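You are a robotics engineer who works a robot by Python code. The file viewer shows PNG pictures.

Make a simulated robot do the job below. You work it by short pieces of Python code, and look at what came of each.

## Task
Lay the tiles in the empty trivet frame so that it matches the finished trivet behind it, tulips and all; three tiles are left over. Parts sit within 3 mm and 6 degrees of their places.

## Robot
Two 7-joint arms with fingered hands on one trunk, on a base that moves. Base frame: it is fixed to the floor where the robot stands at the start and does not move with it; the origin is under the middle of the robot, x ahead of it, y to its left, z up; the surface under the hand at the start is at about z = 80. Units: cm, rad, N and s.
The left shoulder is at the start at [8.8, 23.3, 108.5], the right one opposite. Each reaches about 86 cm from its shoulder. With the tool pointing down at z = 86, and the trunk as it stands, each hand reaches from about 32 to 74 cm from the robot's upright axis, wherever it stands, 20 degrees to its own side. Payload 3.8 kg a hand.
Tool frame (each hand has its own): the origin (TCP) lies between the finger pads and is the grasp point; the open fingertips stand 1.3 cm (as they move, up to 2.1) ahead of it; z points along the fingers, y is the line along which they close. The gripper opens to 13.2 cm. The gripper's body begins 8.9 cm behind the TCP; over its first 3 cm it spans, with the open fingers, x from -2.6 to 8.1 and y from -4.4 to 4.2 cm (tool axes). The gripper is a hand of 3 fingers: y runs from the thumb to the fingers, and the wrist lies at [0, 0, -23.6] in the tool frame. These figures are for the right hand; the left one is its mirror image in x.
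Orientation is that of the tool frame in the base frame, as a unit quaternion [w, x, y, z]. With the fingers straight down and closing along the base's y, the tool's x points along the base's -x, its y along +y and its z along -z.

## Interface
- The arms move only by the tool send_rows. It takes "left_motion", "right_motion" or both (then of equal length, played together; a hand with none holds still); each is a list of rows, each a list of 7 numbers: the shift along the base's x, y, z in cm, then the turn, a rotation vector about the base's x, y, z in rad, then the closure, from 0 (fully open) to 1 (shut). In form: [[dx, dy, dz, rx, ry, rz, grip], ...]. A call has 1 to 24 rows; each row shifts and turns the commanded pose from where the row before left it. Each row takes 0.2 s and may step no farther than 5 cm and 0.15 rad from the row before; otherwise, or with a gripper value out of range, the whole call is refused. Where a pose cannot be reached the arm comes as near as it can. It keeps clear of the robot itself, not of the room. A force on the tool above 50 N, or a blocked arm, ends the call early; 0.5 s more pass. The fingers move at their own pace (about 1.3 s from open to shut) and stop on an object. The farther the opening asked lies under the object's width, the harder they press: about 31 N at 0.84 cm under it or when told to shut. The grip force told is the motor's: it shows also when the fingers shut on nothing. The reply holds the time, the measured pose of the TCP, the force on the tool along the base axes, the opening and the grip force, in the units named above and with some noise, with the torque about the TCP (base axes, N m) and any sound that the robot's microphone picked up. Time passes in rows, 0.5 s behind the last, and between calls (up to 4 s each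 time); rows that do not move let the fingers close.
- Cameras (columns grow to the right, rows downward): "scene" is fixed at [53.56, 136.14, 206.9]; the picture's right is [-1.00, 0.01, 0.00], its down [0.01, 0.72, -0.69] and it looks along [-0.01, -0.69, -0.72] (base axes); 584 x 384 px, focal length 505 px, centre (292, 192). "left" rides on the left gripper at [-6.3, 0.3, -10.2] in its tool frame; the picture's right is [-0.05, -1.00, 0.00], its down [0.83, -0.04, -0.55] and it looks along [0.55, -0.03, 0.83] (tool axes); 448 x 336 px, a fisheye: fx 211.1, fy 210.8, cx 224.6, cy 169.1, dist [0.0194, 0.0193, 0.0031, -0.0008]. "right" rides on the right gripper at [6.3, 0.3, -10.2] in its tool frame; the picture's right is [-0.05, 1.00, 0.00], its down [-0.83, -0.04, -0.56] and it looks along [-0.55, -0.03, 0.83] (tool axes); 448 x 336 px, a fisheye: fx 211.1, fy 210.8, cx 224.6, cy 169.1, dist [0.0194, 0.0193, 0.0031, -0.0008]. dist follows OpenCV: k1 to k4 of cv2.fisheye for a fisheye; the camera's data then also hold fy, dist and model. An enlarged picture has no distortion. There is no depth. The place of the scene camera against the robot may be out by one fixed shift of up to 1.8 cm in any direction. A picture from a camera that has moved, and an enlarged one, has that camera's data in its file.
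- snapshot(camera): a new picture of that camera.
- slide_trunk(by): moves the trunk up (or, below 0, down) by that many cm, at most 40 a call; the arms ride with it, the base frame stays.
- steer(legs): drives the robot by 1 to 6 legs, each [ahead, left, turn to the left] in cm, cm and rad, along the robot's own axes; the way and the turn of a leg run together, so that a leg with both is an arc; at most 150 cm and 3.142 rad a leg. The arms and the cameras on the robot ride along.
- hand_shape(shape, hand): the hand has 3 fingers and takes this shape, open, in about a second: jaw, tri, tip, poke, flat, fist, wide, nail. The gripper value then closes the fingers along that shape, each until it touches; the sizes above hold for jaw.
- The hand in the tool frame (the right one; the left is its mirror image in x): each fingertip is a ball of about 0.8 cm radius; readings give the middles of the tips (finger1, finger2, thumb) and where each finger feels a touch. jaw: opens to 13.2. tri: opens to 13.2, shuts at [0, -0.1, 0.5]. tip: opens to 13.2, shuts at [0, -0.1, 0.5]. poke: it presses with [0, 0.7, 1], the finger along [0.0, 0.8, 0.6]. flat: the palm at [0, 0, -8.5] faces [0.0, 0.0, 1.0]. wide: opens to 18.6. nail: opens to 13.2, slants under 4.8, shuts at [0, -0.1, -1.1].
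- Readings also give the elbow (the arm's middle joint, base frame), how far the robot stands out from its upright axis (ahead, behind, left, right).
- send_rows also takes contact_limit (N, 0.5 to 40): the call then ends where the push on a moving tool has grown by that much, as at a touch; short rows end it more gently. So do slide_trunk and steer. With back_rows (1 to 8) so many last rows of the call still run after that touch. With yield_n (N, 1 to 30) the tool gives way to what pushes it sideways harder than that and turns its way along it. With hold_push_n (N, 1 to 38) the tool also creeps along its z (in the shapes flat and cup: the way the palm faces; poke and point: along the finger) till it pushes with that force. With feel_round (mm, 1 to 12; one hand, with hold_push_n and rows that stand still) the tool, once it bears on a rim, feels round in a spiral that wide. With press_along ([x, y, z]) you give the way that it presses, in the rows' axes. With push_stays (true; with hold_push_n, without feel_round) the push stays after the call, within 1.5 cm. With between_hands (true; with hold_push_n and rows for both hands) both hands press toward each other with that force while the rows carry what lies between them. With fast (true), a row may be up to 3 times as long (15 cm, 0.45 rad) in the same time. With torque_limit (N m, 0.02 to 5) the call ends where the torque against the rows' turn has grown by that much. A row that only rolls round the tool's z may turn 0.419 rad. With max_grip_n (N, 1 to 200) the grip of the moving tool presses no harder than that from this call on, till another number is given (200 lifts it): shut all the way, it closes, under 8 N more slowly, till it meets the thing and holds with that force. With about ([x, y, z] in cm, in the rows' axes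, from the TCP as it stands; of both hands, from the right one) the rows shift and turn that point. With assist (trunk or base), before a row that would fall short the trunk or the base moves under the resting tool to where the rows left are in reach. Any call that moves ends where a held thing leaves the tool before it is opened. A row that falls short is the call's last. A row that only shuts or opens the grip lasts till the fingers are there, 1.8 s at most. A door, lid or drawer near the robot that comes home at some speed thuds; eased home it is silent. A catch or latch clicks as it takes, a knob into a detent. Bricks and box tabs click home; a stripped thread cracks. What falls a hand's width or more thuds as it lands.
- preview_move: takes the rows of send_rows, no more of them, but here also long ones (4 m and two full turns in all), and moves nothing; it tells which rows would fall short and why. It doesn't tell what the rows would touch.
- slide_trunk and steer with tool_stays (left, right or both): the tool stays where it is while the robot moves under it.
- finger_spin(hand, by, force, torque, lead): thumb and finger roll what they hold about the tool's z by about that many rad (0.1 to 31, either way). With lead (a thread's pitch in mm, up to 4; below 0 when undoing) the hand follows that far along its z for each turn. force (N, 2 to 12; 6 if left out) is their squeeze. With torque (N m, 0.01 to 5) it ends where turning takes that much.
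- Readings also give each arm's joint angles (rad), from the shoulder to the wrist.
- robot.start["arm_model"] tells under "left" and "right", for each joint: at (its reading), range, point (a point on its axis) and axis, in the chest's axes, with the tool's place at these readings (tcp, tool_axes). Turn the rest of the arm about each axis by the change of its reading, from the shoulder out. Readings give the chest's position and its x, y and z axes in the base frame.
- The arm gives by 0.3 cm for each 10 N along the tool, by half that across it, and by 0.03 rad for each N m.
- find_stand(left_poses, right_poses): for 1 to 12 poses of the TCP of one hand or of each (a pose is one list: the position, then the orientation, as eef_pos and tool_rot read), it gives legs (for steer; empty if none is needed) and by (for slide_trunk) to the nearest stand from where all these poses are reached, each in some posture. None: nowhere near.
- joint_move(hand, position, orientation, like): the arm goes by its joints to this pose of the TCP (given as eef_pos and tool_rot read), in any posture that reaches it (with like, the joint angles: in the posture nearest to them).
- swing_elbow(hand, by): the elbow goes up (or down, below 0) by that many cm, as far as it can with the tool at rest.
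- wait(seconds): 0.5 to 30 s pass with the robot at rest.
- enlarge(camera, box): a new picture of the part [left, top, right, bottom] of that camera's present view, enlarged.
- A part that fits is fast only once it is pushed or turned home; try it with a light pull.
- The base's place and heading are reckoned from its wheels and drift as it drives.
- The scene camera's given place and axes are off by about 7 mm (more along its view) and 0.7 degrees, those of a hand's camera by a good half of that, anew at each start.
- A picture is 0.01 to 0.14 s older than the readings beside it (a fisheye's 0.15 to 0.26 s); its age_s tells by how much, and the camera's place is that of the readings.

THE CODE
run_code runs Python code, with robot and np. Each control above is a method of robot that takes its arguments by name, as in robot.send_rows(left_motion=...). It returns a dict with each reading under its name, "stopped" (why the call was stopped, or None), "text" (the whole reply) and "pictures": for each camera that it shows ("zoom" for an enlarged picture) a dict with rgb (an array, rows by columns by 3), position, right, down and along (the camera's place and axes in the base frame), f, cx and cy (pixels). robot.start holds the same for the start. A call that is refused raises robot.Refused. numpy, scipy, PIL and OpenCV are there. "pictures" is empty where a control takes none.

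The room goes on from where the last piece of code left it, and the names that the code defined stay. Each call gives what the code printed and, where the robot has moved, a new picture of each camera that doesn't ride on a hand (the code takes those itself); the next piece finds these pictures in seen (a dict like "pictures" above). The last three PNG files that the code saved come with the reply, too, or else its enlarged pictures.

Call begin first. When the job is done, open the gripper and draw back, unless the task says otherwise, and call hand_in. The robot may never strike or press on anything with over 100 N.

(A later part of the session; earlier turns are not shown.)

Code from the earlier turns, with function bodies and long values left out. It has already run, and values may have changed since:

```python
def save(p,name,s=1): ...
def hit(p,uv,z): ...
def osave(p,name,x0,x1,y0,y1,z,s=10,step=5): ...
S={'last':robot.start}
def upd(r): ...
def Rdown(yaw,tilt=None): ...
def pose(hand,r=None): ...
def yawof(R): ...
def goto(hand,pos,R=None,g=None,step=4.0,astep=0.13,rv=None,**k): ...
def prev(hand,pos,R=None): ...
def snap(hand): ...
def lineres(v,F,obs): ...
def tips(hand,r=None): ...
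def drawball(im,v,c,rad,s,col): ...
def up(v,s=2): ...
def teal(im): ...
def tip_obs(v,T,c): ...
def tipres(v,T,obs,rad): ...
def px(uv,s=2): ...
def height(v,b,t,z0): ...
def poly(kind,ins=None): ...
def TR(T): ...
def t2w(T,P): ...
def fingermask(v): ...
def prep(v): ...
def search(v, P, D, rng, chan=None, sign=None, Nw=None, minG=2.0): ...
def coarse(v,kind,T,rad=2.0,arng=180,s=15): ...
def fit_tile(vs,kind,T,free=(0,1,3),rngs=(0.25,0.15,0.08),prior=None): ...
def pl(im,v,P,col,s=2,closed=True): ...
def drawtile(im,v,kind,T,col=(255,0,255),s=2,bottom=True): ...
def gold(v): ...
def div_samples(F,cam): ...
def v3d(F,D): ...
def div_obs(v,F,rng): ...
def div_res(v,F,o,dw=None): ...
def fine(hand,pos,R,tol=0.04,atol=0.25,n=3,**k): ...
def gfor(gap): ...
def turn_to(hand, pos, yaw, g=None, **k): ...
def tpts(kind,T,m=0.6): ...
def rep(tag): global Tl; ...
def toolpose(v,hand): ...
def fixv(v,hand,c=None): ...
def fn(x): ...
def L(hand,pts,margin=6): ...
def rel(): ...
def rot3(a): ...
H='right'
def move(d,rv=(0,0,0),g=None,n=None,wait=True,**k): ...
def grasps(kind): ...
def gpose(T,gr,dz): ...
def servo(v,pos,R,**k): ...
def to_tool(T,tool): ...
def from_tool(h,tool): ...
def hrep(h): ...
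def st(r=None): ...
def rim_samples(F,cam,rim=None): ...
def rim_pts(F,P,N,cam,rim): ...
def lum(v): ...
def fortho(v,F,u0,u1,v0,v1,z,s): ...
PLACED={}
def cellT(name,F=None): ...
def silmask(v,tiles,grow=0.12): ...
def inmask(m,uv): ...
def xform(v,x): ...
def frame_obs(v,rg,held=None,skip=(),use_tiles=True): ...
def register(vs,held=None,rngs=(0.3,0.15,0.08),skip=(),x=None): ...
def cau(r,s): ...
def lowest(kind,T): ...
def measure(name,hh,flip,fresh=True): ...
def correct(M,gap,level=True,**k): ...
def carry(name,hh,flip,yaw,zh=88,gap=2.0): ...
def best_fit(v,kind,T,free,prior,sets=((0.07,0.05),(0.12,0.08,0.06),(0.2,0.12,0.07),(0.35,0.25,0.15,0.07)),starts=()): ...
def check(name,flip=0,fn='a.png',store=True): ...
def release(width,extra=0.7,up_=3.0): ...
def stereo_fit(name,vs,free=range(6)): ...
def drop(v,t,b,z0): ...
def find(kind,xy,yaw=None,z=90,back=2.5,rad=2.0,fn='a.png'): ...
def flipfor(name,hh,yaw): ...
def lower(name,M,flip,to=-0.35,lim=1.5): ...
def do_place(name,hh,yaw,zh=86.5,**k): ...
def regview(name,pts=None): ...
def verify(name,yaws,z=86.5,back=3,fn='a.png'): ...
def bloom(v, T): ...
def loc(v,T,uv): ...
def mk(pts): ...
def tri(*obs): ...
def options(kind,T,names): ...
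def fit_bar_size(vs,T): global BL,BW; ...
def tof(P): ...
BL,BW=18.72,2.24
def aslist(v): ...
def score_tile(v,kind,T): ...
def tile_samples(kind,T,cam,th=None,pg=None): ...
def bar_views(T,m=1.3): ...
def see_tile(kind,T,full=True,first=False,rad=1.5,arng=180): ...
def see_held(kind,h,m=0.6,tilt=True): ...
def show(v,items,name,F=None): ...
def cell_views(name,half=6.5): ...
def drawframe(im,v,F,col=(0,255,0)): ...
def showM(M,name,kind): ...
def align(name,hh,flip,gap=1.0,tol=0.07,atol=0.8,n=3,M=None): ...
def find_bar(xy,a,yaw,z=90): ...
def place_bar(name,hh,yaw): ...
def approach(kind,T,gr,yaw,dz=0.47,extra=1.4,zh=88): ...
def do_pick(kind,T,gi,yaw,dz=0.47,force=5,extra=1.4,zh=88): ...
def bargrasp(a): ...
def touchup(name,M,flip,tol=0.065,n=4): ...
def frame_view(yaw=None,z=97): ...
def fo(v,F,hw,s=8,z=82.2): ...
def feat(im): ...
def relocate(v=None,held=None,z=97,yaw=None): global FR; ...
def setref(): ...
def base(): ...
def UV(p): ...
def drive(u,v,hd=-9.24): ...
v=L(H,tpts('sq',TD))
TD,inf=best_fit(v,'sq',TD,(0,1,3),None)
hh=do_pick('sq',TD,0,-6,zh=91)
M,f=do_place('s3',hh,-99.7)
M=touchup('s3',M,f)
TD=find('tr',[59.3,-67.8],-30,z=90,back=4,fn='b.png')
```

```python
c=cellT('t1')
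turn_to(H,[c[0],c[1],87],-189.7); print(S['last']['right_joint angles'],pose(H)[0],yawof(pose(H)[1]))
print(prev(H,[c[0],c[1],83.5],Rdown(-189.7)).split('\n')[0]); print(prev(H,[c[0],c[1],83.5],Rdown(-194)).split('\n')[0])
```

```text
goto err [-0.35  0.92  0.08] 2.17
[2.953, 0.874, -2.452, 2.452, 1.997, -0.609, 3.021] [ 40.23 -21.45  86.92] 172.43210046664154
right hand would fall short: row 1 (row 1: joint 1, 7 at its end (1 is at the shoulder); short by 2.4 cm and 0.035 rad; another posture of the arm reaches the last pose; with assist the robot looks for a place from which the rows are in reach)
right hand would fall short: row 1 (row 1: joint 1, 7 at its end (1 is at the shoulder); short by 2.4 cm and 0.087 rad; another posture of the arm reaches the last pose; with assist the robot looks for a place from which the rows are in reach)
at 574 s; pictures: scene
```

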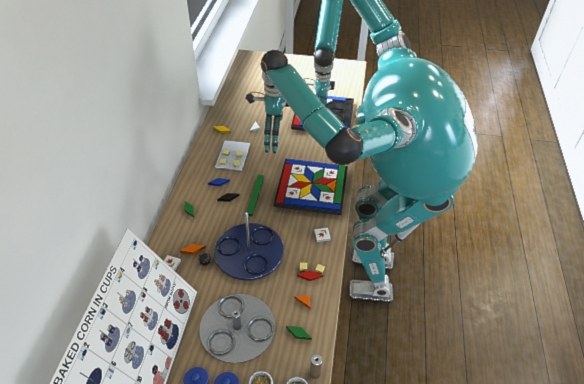

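```python
goto(H,pose(H)[0]+[3,-3,3])
turn_to(H,[55,-55,91],-56); print(S['last']['right_joint angles'],S['last']['right_elbow'])
hh=do_pick('tr',TD,0,-56,zh=89); print(S['last']['right_joint angles'],S['last']['right_elbow'])
```

```text
[2.356, 1.588, -1.997, 1.553, 1.92, -1.381, -0.428] [25.58, -57.15, 119.23]
hover [ 59.31 -67.97  81.02  34.24   0.     0.  ] {'n': 62, 'of': 62, 'inl': 68, 'med': 0.005, 's': 0.84, 'per': [1.0, 1.0, 1.0]}
STOPPED: stopped in row 2 (right hand): the force on the tool changed by as much as was asked; the commanded pose now lies on the row's line, as far along as the tool got
down [ 59.23 -68.    81.04  34.16   0.     0.  ] 0.84 err [ 0.08 -0.13  0.17] 0.37 tcp z 81.44
in hand [-0.15  0.12  0.4 ] tilt [-0.1 -0.1] tcp z 81.44
{'mean force': [-0.25, -0.27, 0.34], 'finger_gap': 1.81, 'grasp_force': 4.9, 'fingertips': [[1.28, 1.87, 0.52], [-1.2, 1.82, 0.55], [0.04, -1.65, 0.42]], 'touch': [[0.83, 1.29, 0.63], [-0.76, 1.47, 0.74], [-0.07, -0.91, 0.39]]}
lifted in hand [-0.17  0.29  0.39] tilt [0.8 0.3] {'n': 43, 'of': 62, 'inl': 49, 'med': 0.005, 's': 0.6, 'per': [0.7, 0.8, 0.6]}
[1.974, 1.346, -1.929, 0.84, 2.101, -1.306, -0.949] [32.74, -55.4, 113.02]
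at 588 s; pictures: scene, a.png
```

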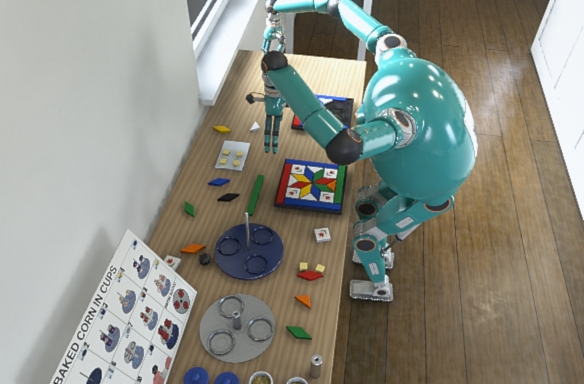

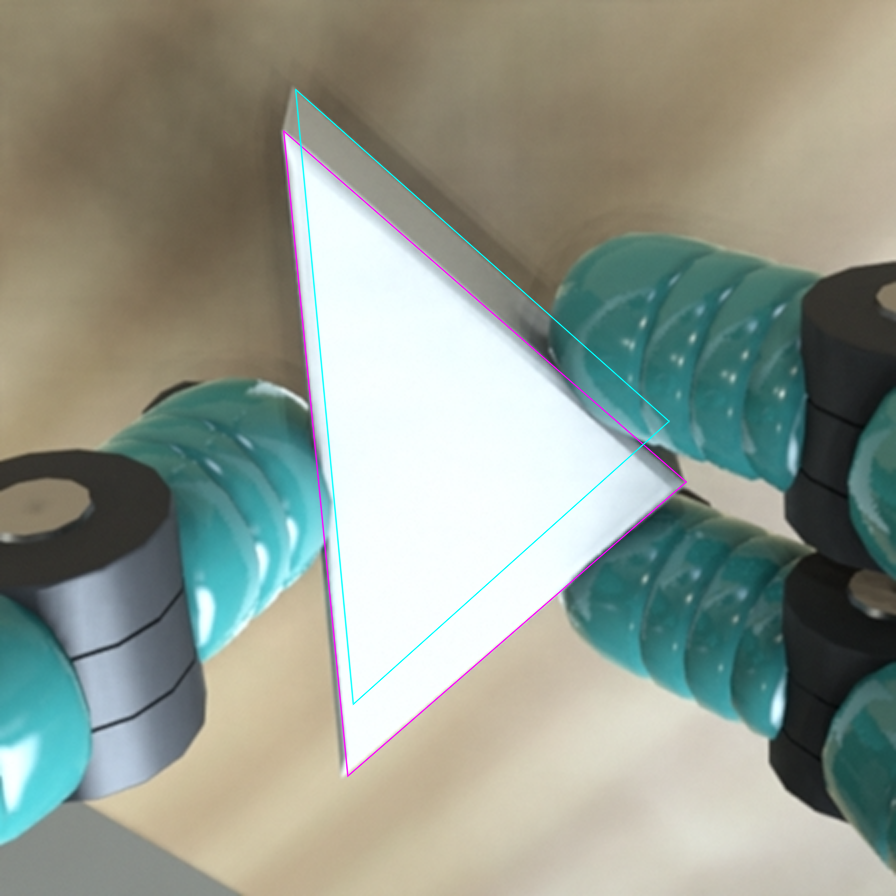

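```python
goto(H,[53,-50,86.5],step=2)
print(S['last']['right_joint angles'],S['last']['right_elbow'])
r=upd(robot.swing_elbow(hand='right',by=-6)); print(S['last']['right_joint angles'],S['last']['right_elbow'],st())
M,f=do_place('t0',hh,80.3); M=touchup('t0',M,f); print(S['last']['right_joint angles'])
```

```text
[2.283, 1.613, -1.967, 1.787, 1.834, -1.276, -0.218] [24.91, -57.88, 118.19]
[1.679, 1.616, -1.206, 1.787, 1.717, -1.473, -0.18] [24.87, -59.13, 112.45] {'finger_gap': 1.8, 'grasp_force': 4.7, 'fingertips': [[1.17, 1.75, 0.45], [-1.12, 1.64, 0.51], [0.01, -1.75, 0.39]], 'touch': [[0.65, 1.23, 0.52], [-0.77, 1.32, 0.52], [0.04, -1.06, 0.39]]}
 err [-0.31  0.17] yaw 0.68 tilt [ 0.9 -0.2] bottom over dividers 2.06..2.16 | tile 47 / 62 0.002 | frame {'div': 63, 'rim': 123, 'til': 755, 'med': 0.01, 'inl': 0.95} [ 0.08 -0.09 -0.05  0.07 -0.1  -0.18]
 err [ 0.04 -0.01] yaw 0.15 tilt [0.8 0. ] bottom over dividers 0.86..0.94 | tile 47 / 62 0.001 | frame {'div': 64, 'rim': 111, 'til': 776, 'med': 0.01, 'inl': 0.96} [-0.    0.02 -0.14  0.12 -0.12 -0.09]
STOPPED: stopped in row 2 (right hand): the force on the tool changed by as much as was asked; the commanded pose now lies on the row's line, as far along as the tool got
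{'mean force': [0.07, -0.01, -0.09], 'finger_gap': 1.7, 'grasp_force': 5.0, 'fingertips': [[1.17, 1.75, 0.45], [-1.15, 1.76, 0.42], [-0.01, -1.55, 0.36]], 'touch': [[0.76, 1.25, 0.54], [-0.73, 1.34, 0.48], [0.04, -0.98, 0.5]]}
 err [0.03 0.01] yaw -0.34 tilt [ 1.  -0.2] bottom over dividers 0.81..0.92 | tile 48 / 62 0.001 | frame {'div': 64, 'rim': 112, 'til': 786, 'med': 0.01, 'inl': 0.96} [-0.06 -0.01 -0.11  0.11 -0.1  -0.15]
in hand [-0.09  0.25  0.21] tilt [1.1 0. ] {'n': 42, 'of': 62, 'inl': 48, 'med': 0.001, 's': 0.65, 'per': [0.6, 0.8, 0.6]}
[1.721, 1.314, -1.147, 2.316, 1.607, -1.536, -1.749]
at 602 s; pictures: scene, b.png
```

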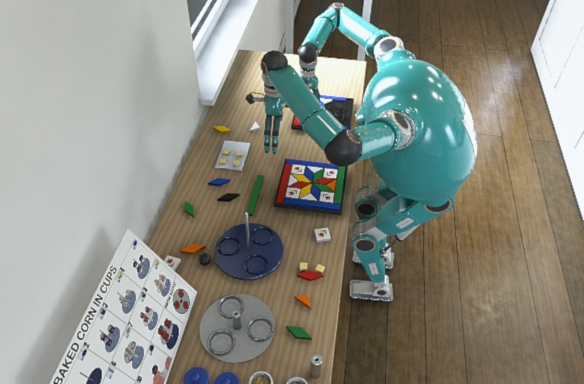

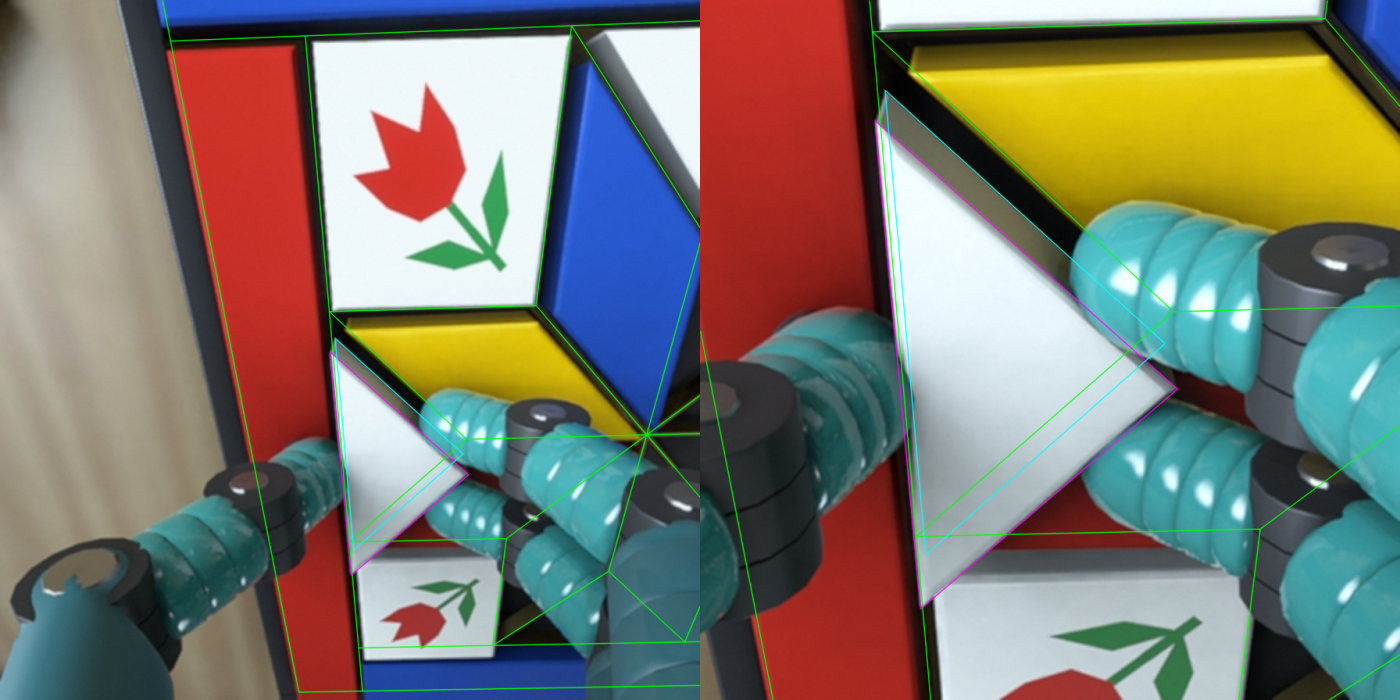

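```python
release(2.1,0.6); vs=verify('t0',[80,-9],fn='a.png')
setref()
zs=robot.enlarge(camera='scene',box=[40,190,280,384])['pictures']['zoom']; save(zs,'b.png',2)
ps=robot.snapshot(camera='scene')['pictures']['scene']
B=hit(ps,np.array([249.,247]),81); print('pole base',B.round(1),UV(B).round(1),[ (z,hit(ps,np.array([247.,213]),z).round(1)) for z in(94,97,100)])
print(prev('left',pose('left')[0],Rdown(170)).split('\n')[0])
```

```text
{'mean force': [0.23, -0.29, 0.85], 'finger_gap': 2.58, 'grasp_force': 0.1, 'fingertips': [[1.21, 2.12, 0.45], [-1.21, 2.26, 0.57], [0.05, -2.19, 0.44]], 'touch': [None, [-1.3, 2.37, 1.5], None]}
t0 off [-0.01 -0.06  0.24] dz 0.02 med 0.007 n 102 | free: dz 0.02 tilt [-0.5 -0.4] med 0.005
ref [-0.04 -0.02  0.    0.07 -0.18 -0.07] {'div': 90, 'rim': 89, 'til': 572, 'med': 0.008, 'inl': 0.9}
pole base [65.8 39.2 81. ] [58.7 49.2] [(94, array([65.8, 36.5, 94. ])), (97, array([65.4, 39.1, 97. ])), (100, array([ 65.1,  41.8, 100. ]))]
every row is in reach
at 613 s; pictures: scene, a.png, b.png
```

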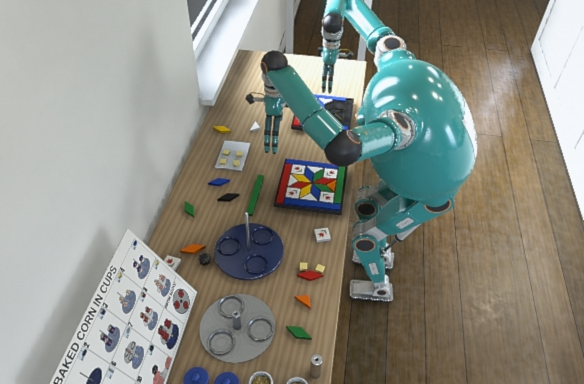

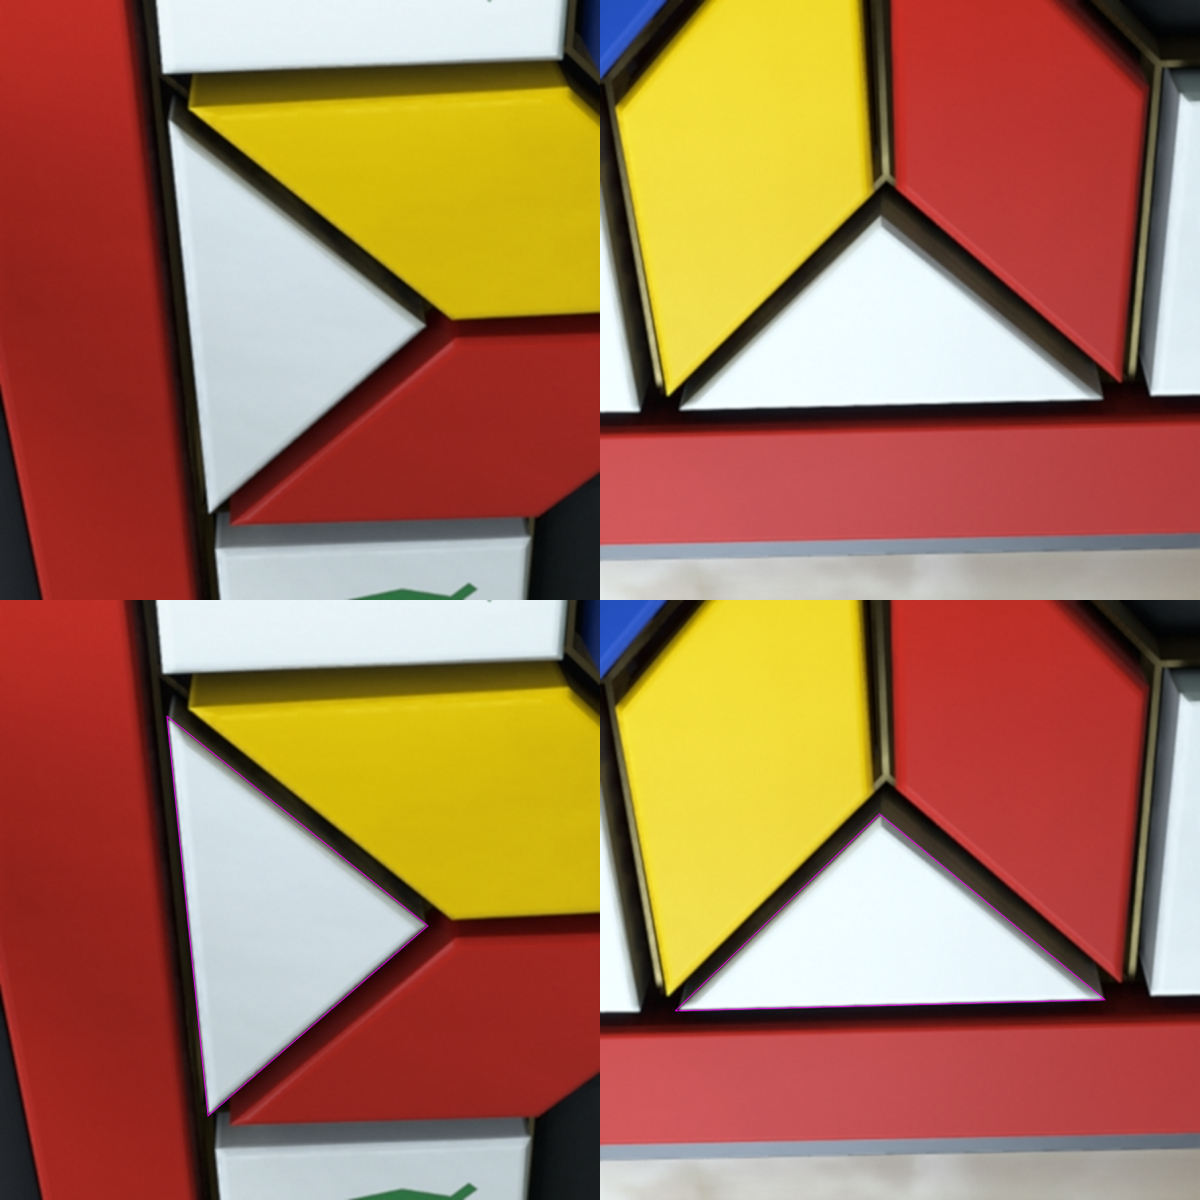

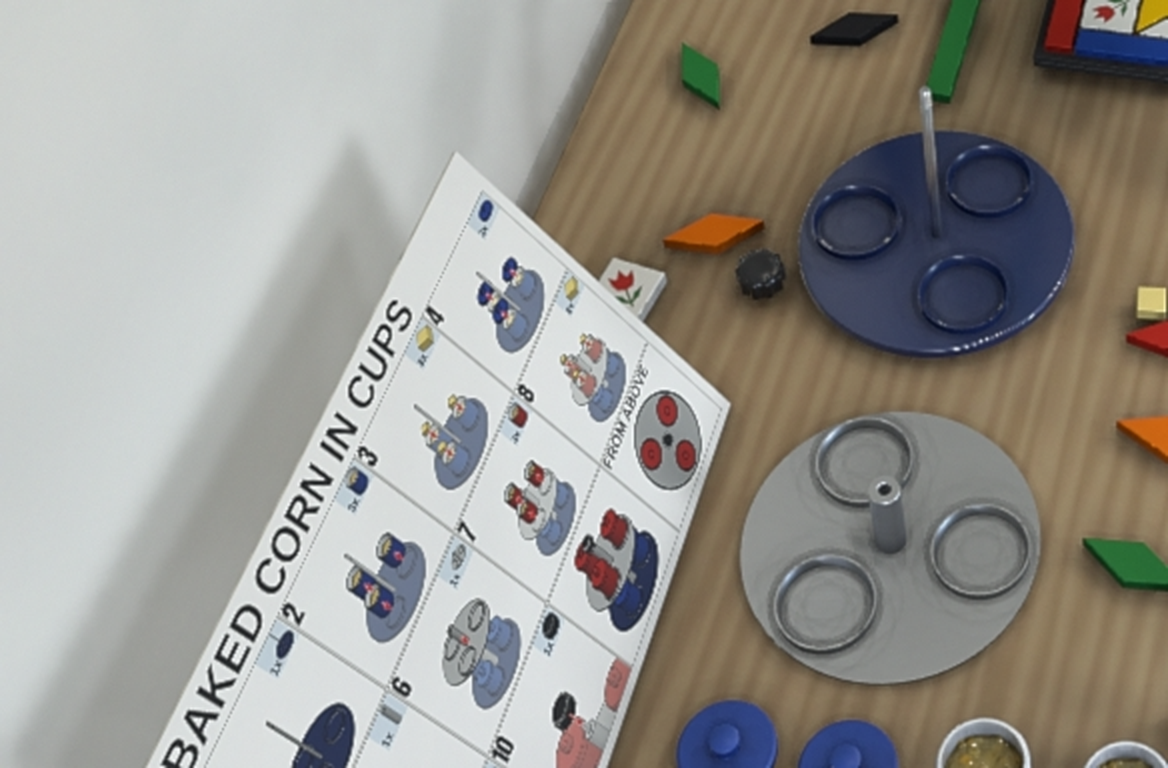

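```python
goto(H,[45,-32,97],Rdown(-9.5))
r=drive(12,25)
v=relocate()
c=cellT('t1'); goto(H,[c[0],c[1],89]); print(S['last']['right_joint angles'])
turn_to(H,[c[0],c[1],89],-120); print(S['last']['right_joint angles'])
print(prev(H,[c[0],c[1],83.5],Rdown(-189.7)).split('\n')[0]); print(prev(H,[c[0],c[1],83.5],Rdown(-194)).split('\n')[0])
```

```text
base [16.31  22.86  -0.176] UV [12.4 25.2] {'finger_gap': 9.7, 'grasp_force': 0.0, 'fingertips': [[1.17, 5.63, 0.59], [-1.16, 5.72, 0.5], [-0.01, -5.94, 0.53]]}
relocated: match 0.96 shift [0.07 0.01 0.11] dz 0.01 {'div': 90, 'rim': 91, 'til': 570, 'med': 0.008, 'inl': 0.92}
[1.67, 2.208, -1.241, 2.429, 1.861, -1.318, -0.935]
[1.569, 2.225, -1.159, 2.433, 1.878, -1.281, 0.979]
every row is in reach
every row is in reach
at 625 s; pictures: scene, c.png
```

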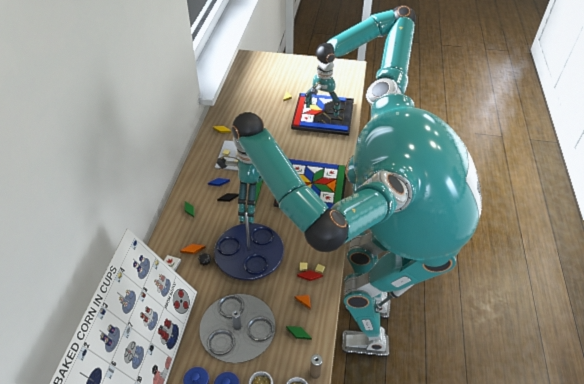

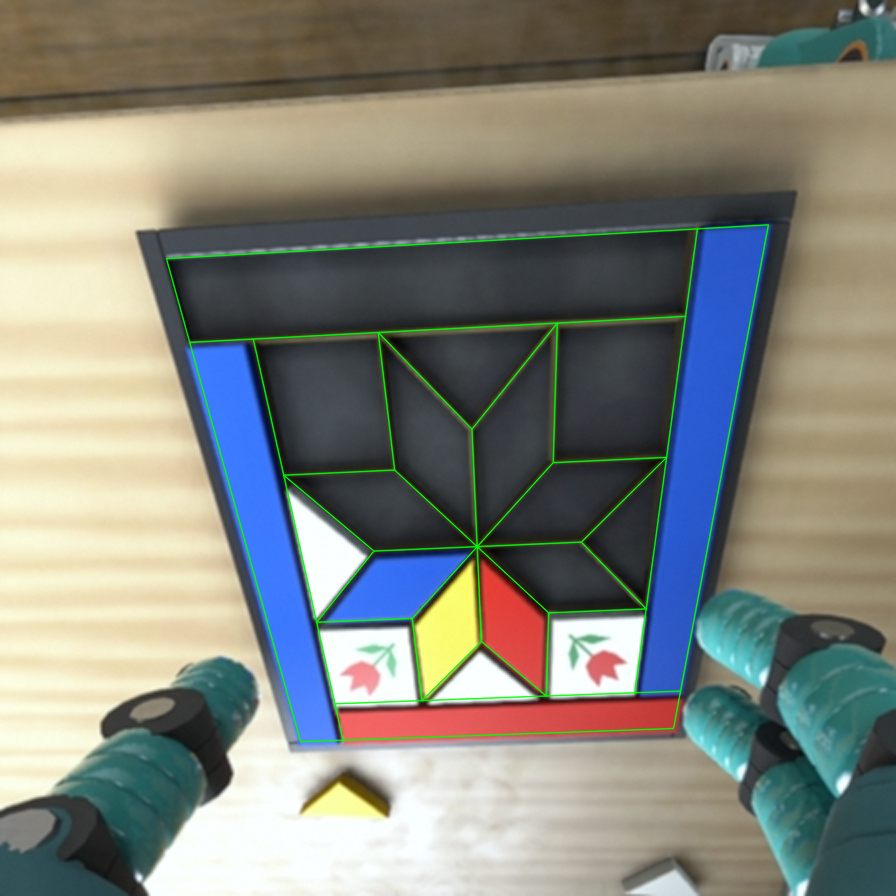

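```python
turn_to(H,[55,-8,91],-10)
TD=find('di',[76.8,9.5],-10,z=90,back=3,fn='b.png',rad=3); options('di',TD,['d2'])
p=fixv(dict(snap(H),tool=pose(H)),H); osave(p,'a.png',62,95,-25,35,81.2,16)
```

```text
goto err [-0.01  0.13  0.39] 0.02
goto err [ 0.04 -0.08 -0.29] 0.27
[77.55 11.37 81.17 13.21  0.    0.  ] {'n': 70, 'of': 70, 'inl': 72, 'med': 0.014, 's': 0.52, 'per': [0.9, 0.5, 0.9, 0.9]}
grasp yaws [np.float64(35.7), np.float64(-144.3), np.float64(-9.3), np.float64(170.7)]
0 pick 36 {'d2': [125, -55]}
1 pick -144 {'d2': [-55, 125]}
2 pick -9 {'d2': [80, -100]}
3 pick -189 {'d2': [-100, 80]}
at 632 s; pictures: scene, b.png, a.png
```

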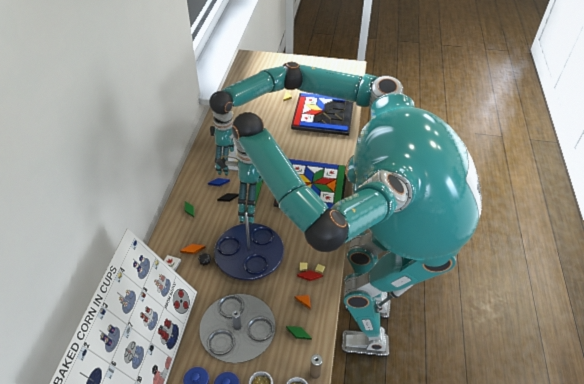

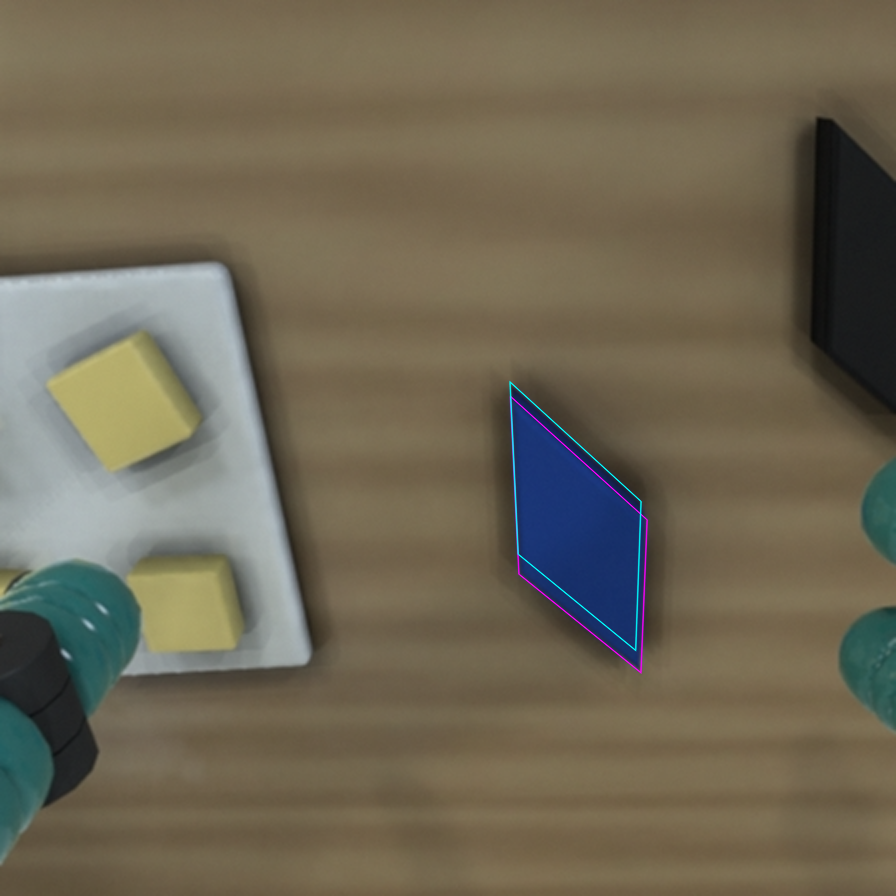

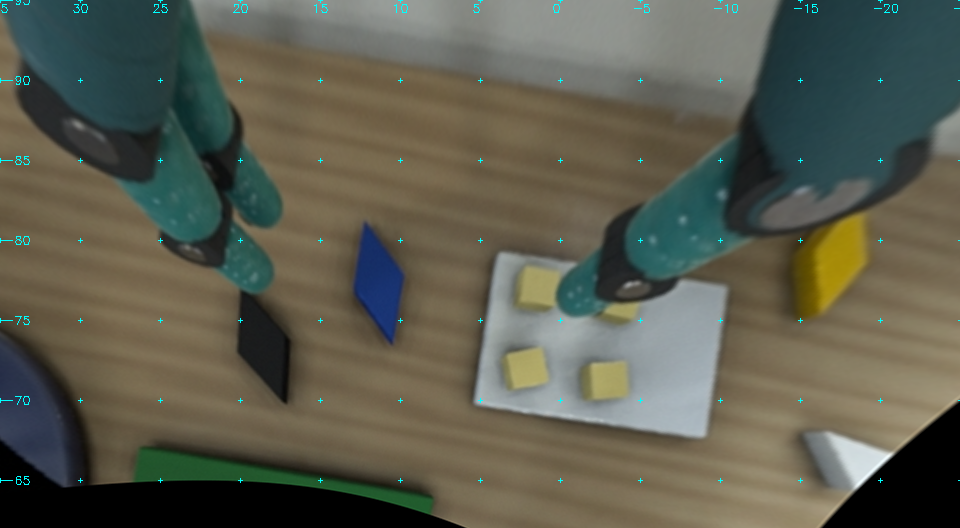

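```python
hh=do_pick('di',TD,2,-9)
M,f=do_place('d2',hh,-99.6,zh=87); M=touchup('d2',M,f); print(S['last']['right_joint angles'])
```

```text
hover [77.62 11.23 81.12 13.14  0.    0.  ] {'n': 70, 'of': 70, 'inl': 76, 'med': 0.002, 's': 0.96, 'per': [1.0, 1.0, 1.0, 1.0]}
down [77.57 11.18 81.18 13.16  0.    0.  ] 0.95 err [-0.04  0.12  0.03] -0.11 tcp z 81.61
in hand [0.44 0.06 0.43] tilt [-0.  -0.4] tcp z 81.61
{'mean force': [-0.35, -0.16, 0.35], 'finger_gap': 2.65, 'grasp_force': 5.3, 'fingertips': [[1.17, 2.19, 0.57], [-1.16, 2.24, 0.55], [-0.04, -2.17, 0.33]], 'touch': [[1.09, 1.52, 0.57], [-1.11, 1.51, 0.49], [0.07, -1.52, 0.37]]}
lifted in hand [ 0.44 -0.04  0.46] tilt [0.2 0.7] {'n': 59, 'of': 70, 'inl': 65, 'med': 0.001, 's': 0.8, 'per': [0.5, 1.0, 0.8, 0.9]}
 err [-0.16  0.03] yaw 0.64 tilt [-1.   0.8] bottom over dividers 1.98..2.09 | tile 66 / 70 0.002 | frame {'div': 92, 'rim': 84, 'til': 515, 'med': 0.009, 'inl': 0.92} [ 0.06 -0.03 -0.09 -0.24 -0.17 -0.13]
 err [0.04 0.06] yaw -0.11 tilt [-1.7  0.7] bottom over dividers 0.91..1.12 | tile 64 / 70 0.002 | frame {'div': 96, 'rim': 78, 'til': 528, 'med': 0.01, 'inl': 0.9} [-0.01 -0.07 -0.08 -0.25 -0.2  -0.06]
STOPPED: stopped in row 12 (right hand): the force on the tool changed by as much as was asked; the commanded pose now lies on the row's line, as far along as the tool got
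{'mean force': [-0.3, -0.15, 0.51], 'finger_gap': 2.68, 'grasp_force': 4.7, 'fingertips': [[1.23, 2.13, 0.47], [-1.16, 2.24, 0.55], [-0.04, -2.17, 0.33]], 'touch': [[1.16, 1.54, 0.75], [-1.19, 1.44, 0.58], [0.01, -1.44, 0.41]]}
 err [-0.08 -0.14] yaw -0.03 tilt [ 1.3 -1.6] bottom over dividers -0.06..0.07 | tile 61 / 70 0.004 | frame {'div': 88, 'rim': 75, 'til': 555, 'med': 0.011, 'inl': 0.89} [ 0.1  -0.05 -0.11 -0.28 -0.1  -0.06]
in hand [ 0.48 -0.06  0.29] tilt [-1.9 -1.4] {'n': 58, 'of': 70, 'inl': 61, 'med': 0.004, 's': 0.75, 'per': [0.5, 1.0, 0.8, 0.9]}
 err [-0.05  0.04] yaw -0.20 tilt [ 0.3 -0.3] bottom over dividers 0.09..0.12 | tile 63 / 70 0.002 | frame {'div': 93, 'rim': 73, 'til': 557, 'med': 0.01, 'inl': 0.86} [ 0.11 -0.02 -0.1  -0.32 -0.14 -0.07]
[1.433, 2.274, -1.302, 2.426, 1.751, -1.073, 0.531]
at 653 s; pictures: scene, a.png, b.png
```

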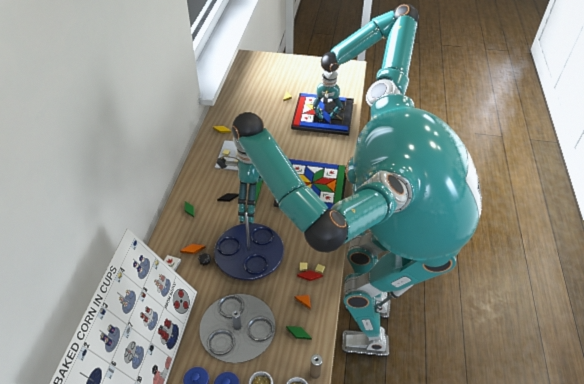

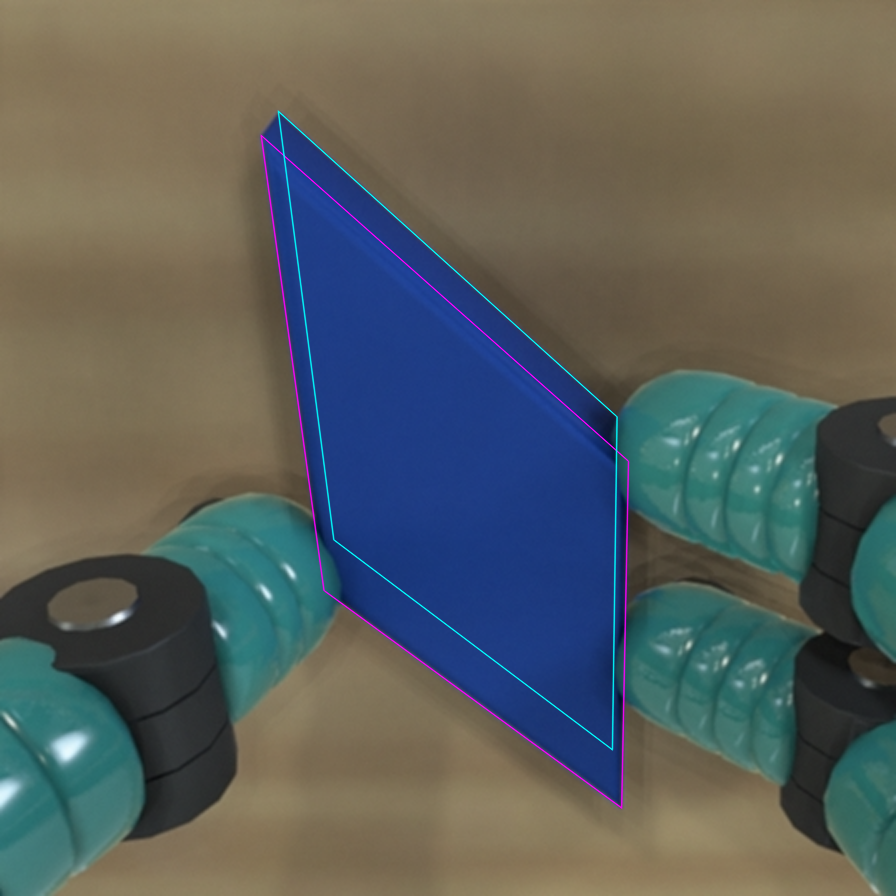

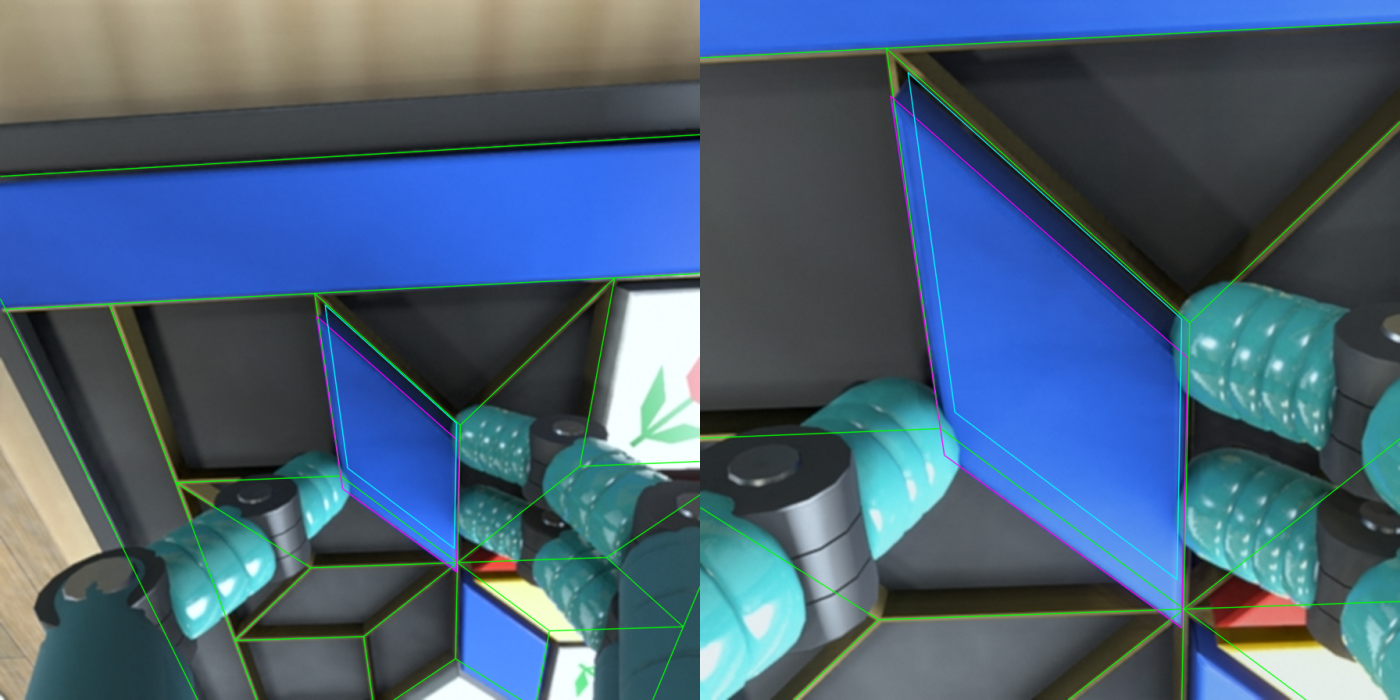

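```python
release(3.09,0.6); vs=verify('d2',[-100,-9],back=1,fn='c.png')
if 'd2' in PLACED:
    TD=find('tr',[65.8,-18.8],30,z=89,back=2,fn='b.png'); options('tr',TD,['t1'])
    hh=do_pick('tr',TD,0,72)
```

```text
{'mean force': [0.16, -0.15, 0.0], 'finger_gap': 3.55, 'grasp_force': 0.0, 'fingertips': [[1.1, 2.6, 0.48], [-1.2, 2.6, 0.55], [0.1, -2.78, 0.42]]}
d2 off [ 0.02 -0.   -0.27] dz -0.04 med 0.006 n 118 | free: dz -0.04 tilt [-0.1  0.1] med 0.006
[ 65.8  -18.93  81.17 161.41   0.     0.  ] {'n': 62, 'of': 62, 'inl': 68, 'med': 0.006, 's': 0.79, 'per': [0.7, 1.0, 1.0]}
grasp yaws [np.float64(71.4)]
0 pick 71 {'t1': [-190]}
hover [ 65.88 -18.9   81.12 161.34   0.     0.  ] {'n': 62, 'of': 62, 'inl': 68, 'med': 0.001, 's': 0.91, 'per': [0.8, 1.0, 1.0]}
down [ 65.87 -18.9   81.19 161.4    0.     0.  ] 0.92 err [ 0.1  -0.04  0.02] -0.16 tcp z 81.63
in hand [0.01 0.02 0.44] tilt [ 0.1 -0.1] tcp z 81.63
{'mean force': [-0.04, -0.06, -0.09], 'finger_gap': 1.74, 'grasp_force': 4.0, 'fingertips': [[1.21, 1.82, 0.44], [-1.22, 1.71, 0.54], [0.11, -1.73, 0.38]], 'touch': [[0.7, 1.26, 0.48], [-0.65, 1.18, 0.51], [0.04, -0.97, 0.42]]}
lifted in hand [-0.03  0.16  0.39] tilt [-0.  -0.6] {'n': 39, 'of': 62, 'inl': 43, 'med': 0.004, 's': 0.51, 'per': [0.6, 0.6, 0.6]}
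at 674 s; pictures: scene, c.png, b.png, a.png
```

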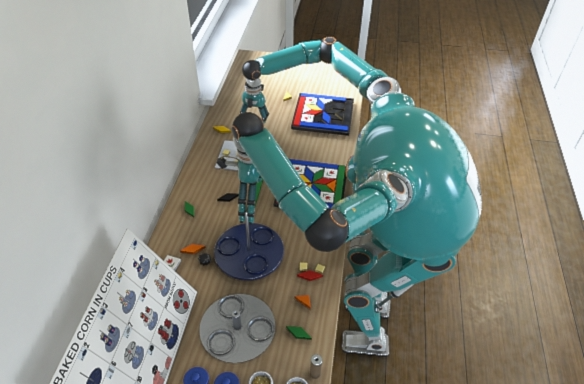

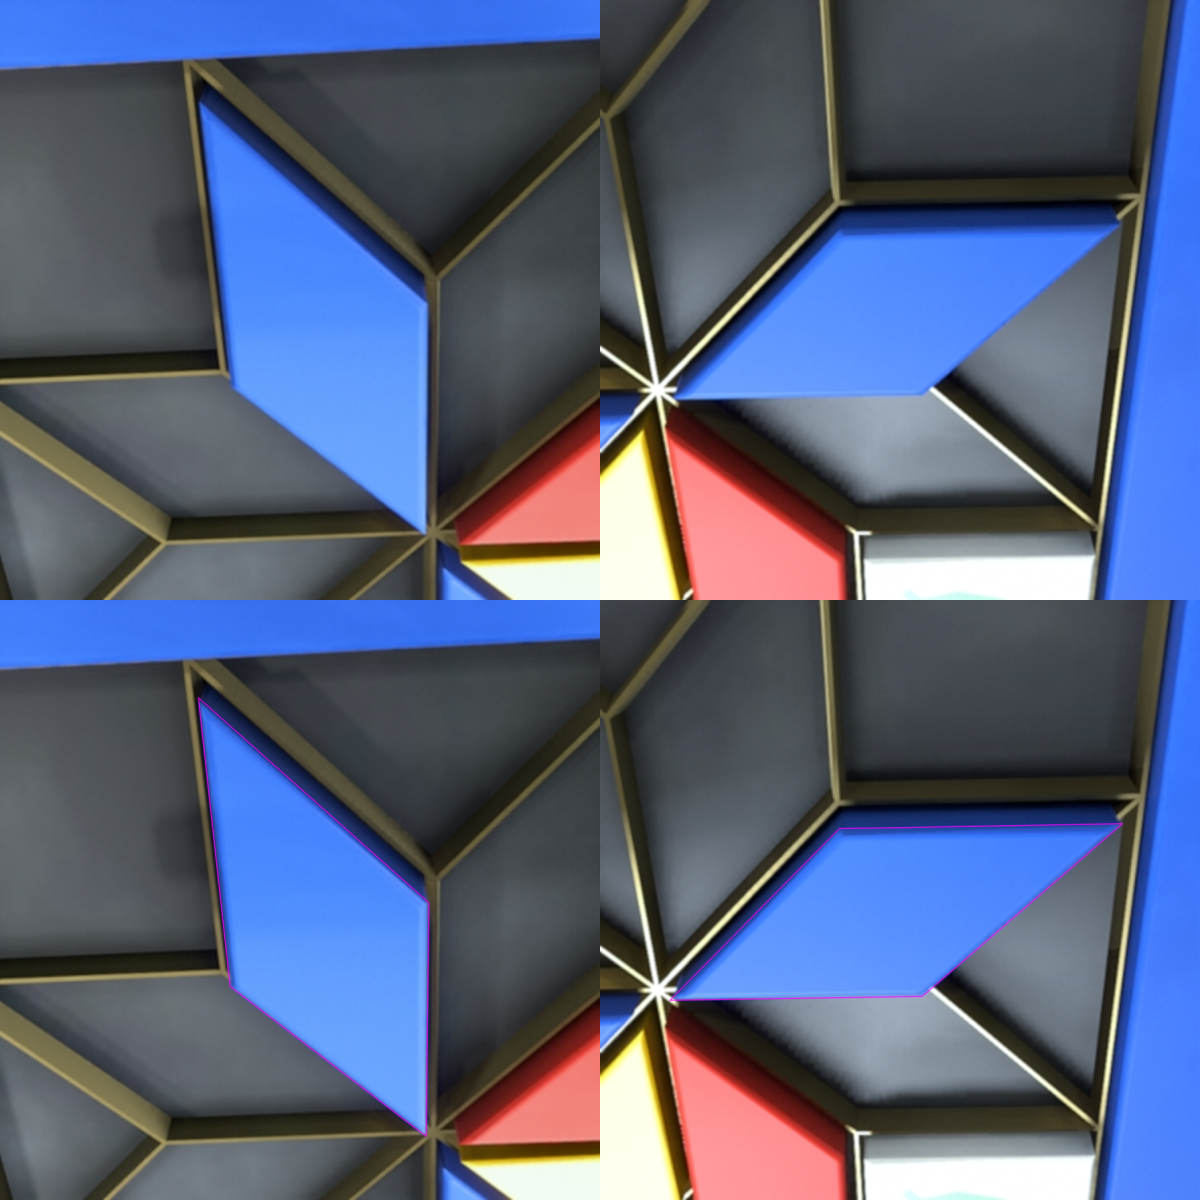

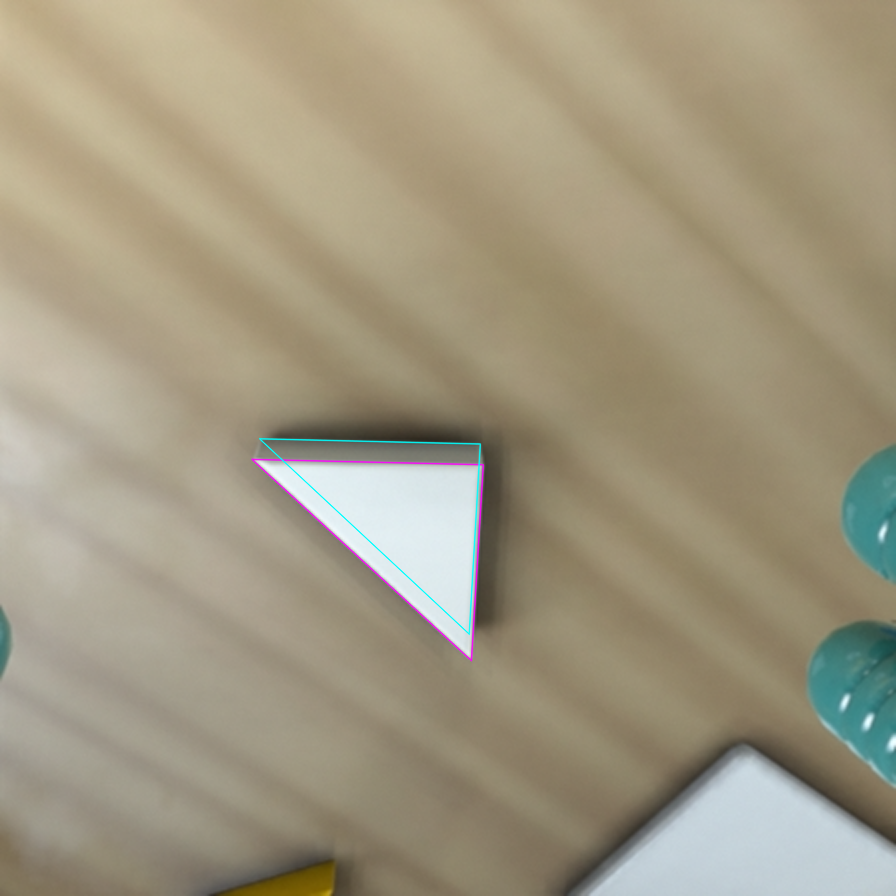

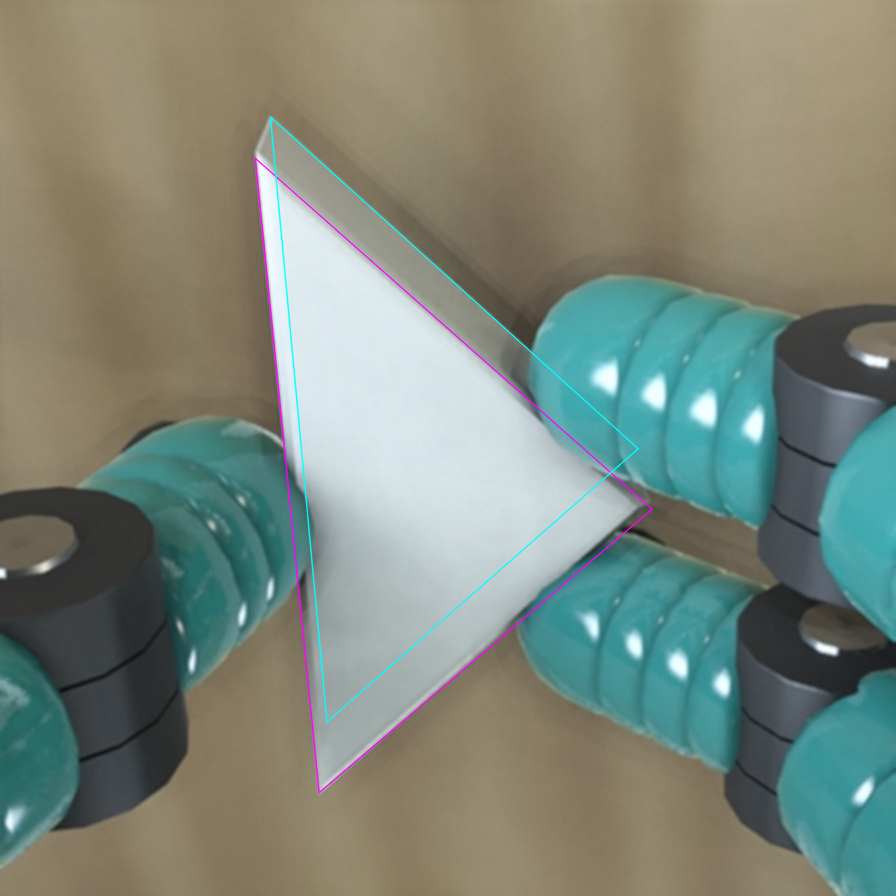

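```python
M,f=do_place('t1',hh,-189.6,zh=87); M=touchup('t1',M,f); print(S['last']['right_joint angles'])
```

```text
goto err [-0.05  0.33 -0.05] 0.47
 err [0.01 0.15] yaw 0.26 tilt [0.9 0.2] bottom over dividers 1.93..1.99 | tile 49 / 62 0.001 | frame {'div': 35, 'rim': 105, 'til': 804, 'med': 0.008, 'inl': 0.96} [ 0.1  -0.08 -0.03  0.05  0.01 -0.05]
 err [-0.    0.01] yaw -0.24 tilt [1.  0.3] bottom over dividers 0.97..1.05 | tile 49 / 62 0.002 | frame {'div': 38, 'rim': 102, 'til': 796, 'med': 0.008, 'inl': 0.96} [ 0.06 -0.14 -0.05  0.    0.03 -0.17]
STOPPED: stopped in row 6 (right hand): the force on the tool changed by as much as was asked; the commanded pose now lies on the row's line, as far along as the tool got
{'mean force': [0.11, -0.04, 0.43], 'finger_gap': 1.79, 'grasp_force': 4.7, 'fingertips': [[1.16, 1.81, 0.47], [-1.16, 1.61, 0.48], [0.11, -1.73, 0.38]], 'touch': [[0.76, 1.36, 0.55], [-0.72, 1.15, 0.63], [0.01, -1.02, 0.4]]}
 err [-0.08  0.02] yaw 0.30 tilt [1.1 0.6] bottom over dividers 0.62..0.71 | tile 50 / 62 0.001 | frame {'div': 32, 'rim': 102, 'til': 806, 'med': 0.008, 'inl': 0.95} [ 0.15 -0.14 -0.11 -0.03  0.04 -0.16]
in hand [0.01 0.19 0.39] tilt [0.9 1. ] {'n': 44, 'of': 62, 'inl': 50, 'med': 0.001, 's': 0.69, 'per': [0.7, 0.7, 0.7]}
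 err [0.01 0.02] yaw 0.03 tilt [1.3 0.8] bottom over dividers 0.74..0.85 | tile 50 / 62 0.002 | frame {'div': 38, 'rim': 102, 'til': 798, 'med': 0.008, 'inl': 0.94} [ 0.06 -0.17 -0.08  0.01  0.03 -0.14]
[1.534, 2.15, -1.312, 2.454, 1.702, -1.157, 2.253]
at 690 s; pictures: scene, b.png
```

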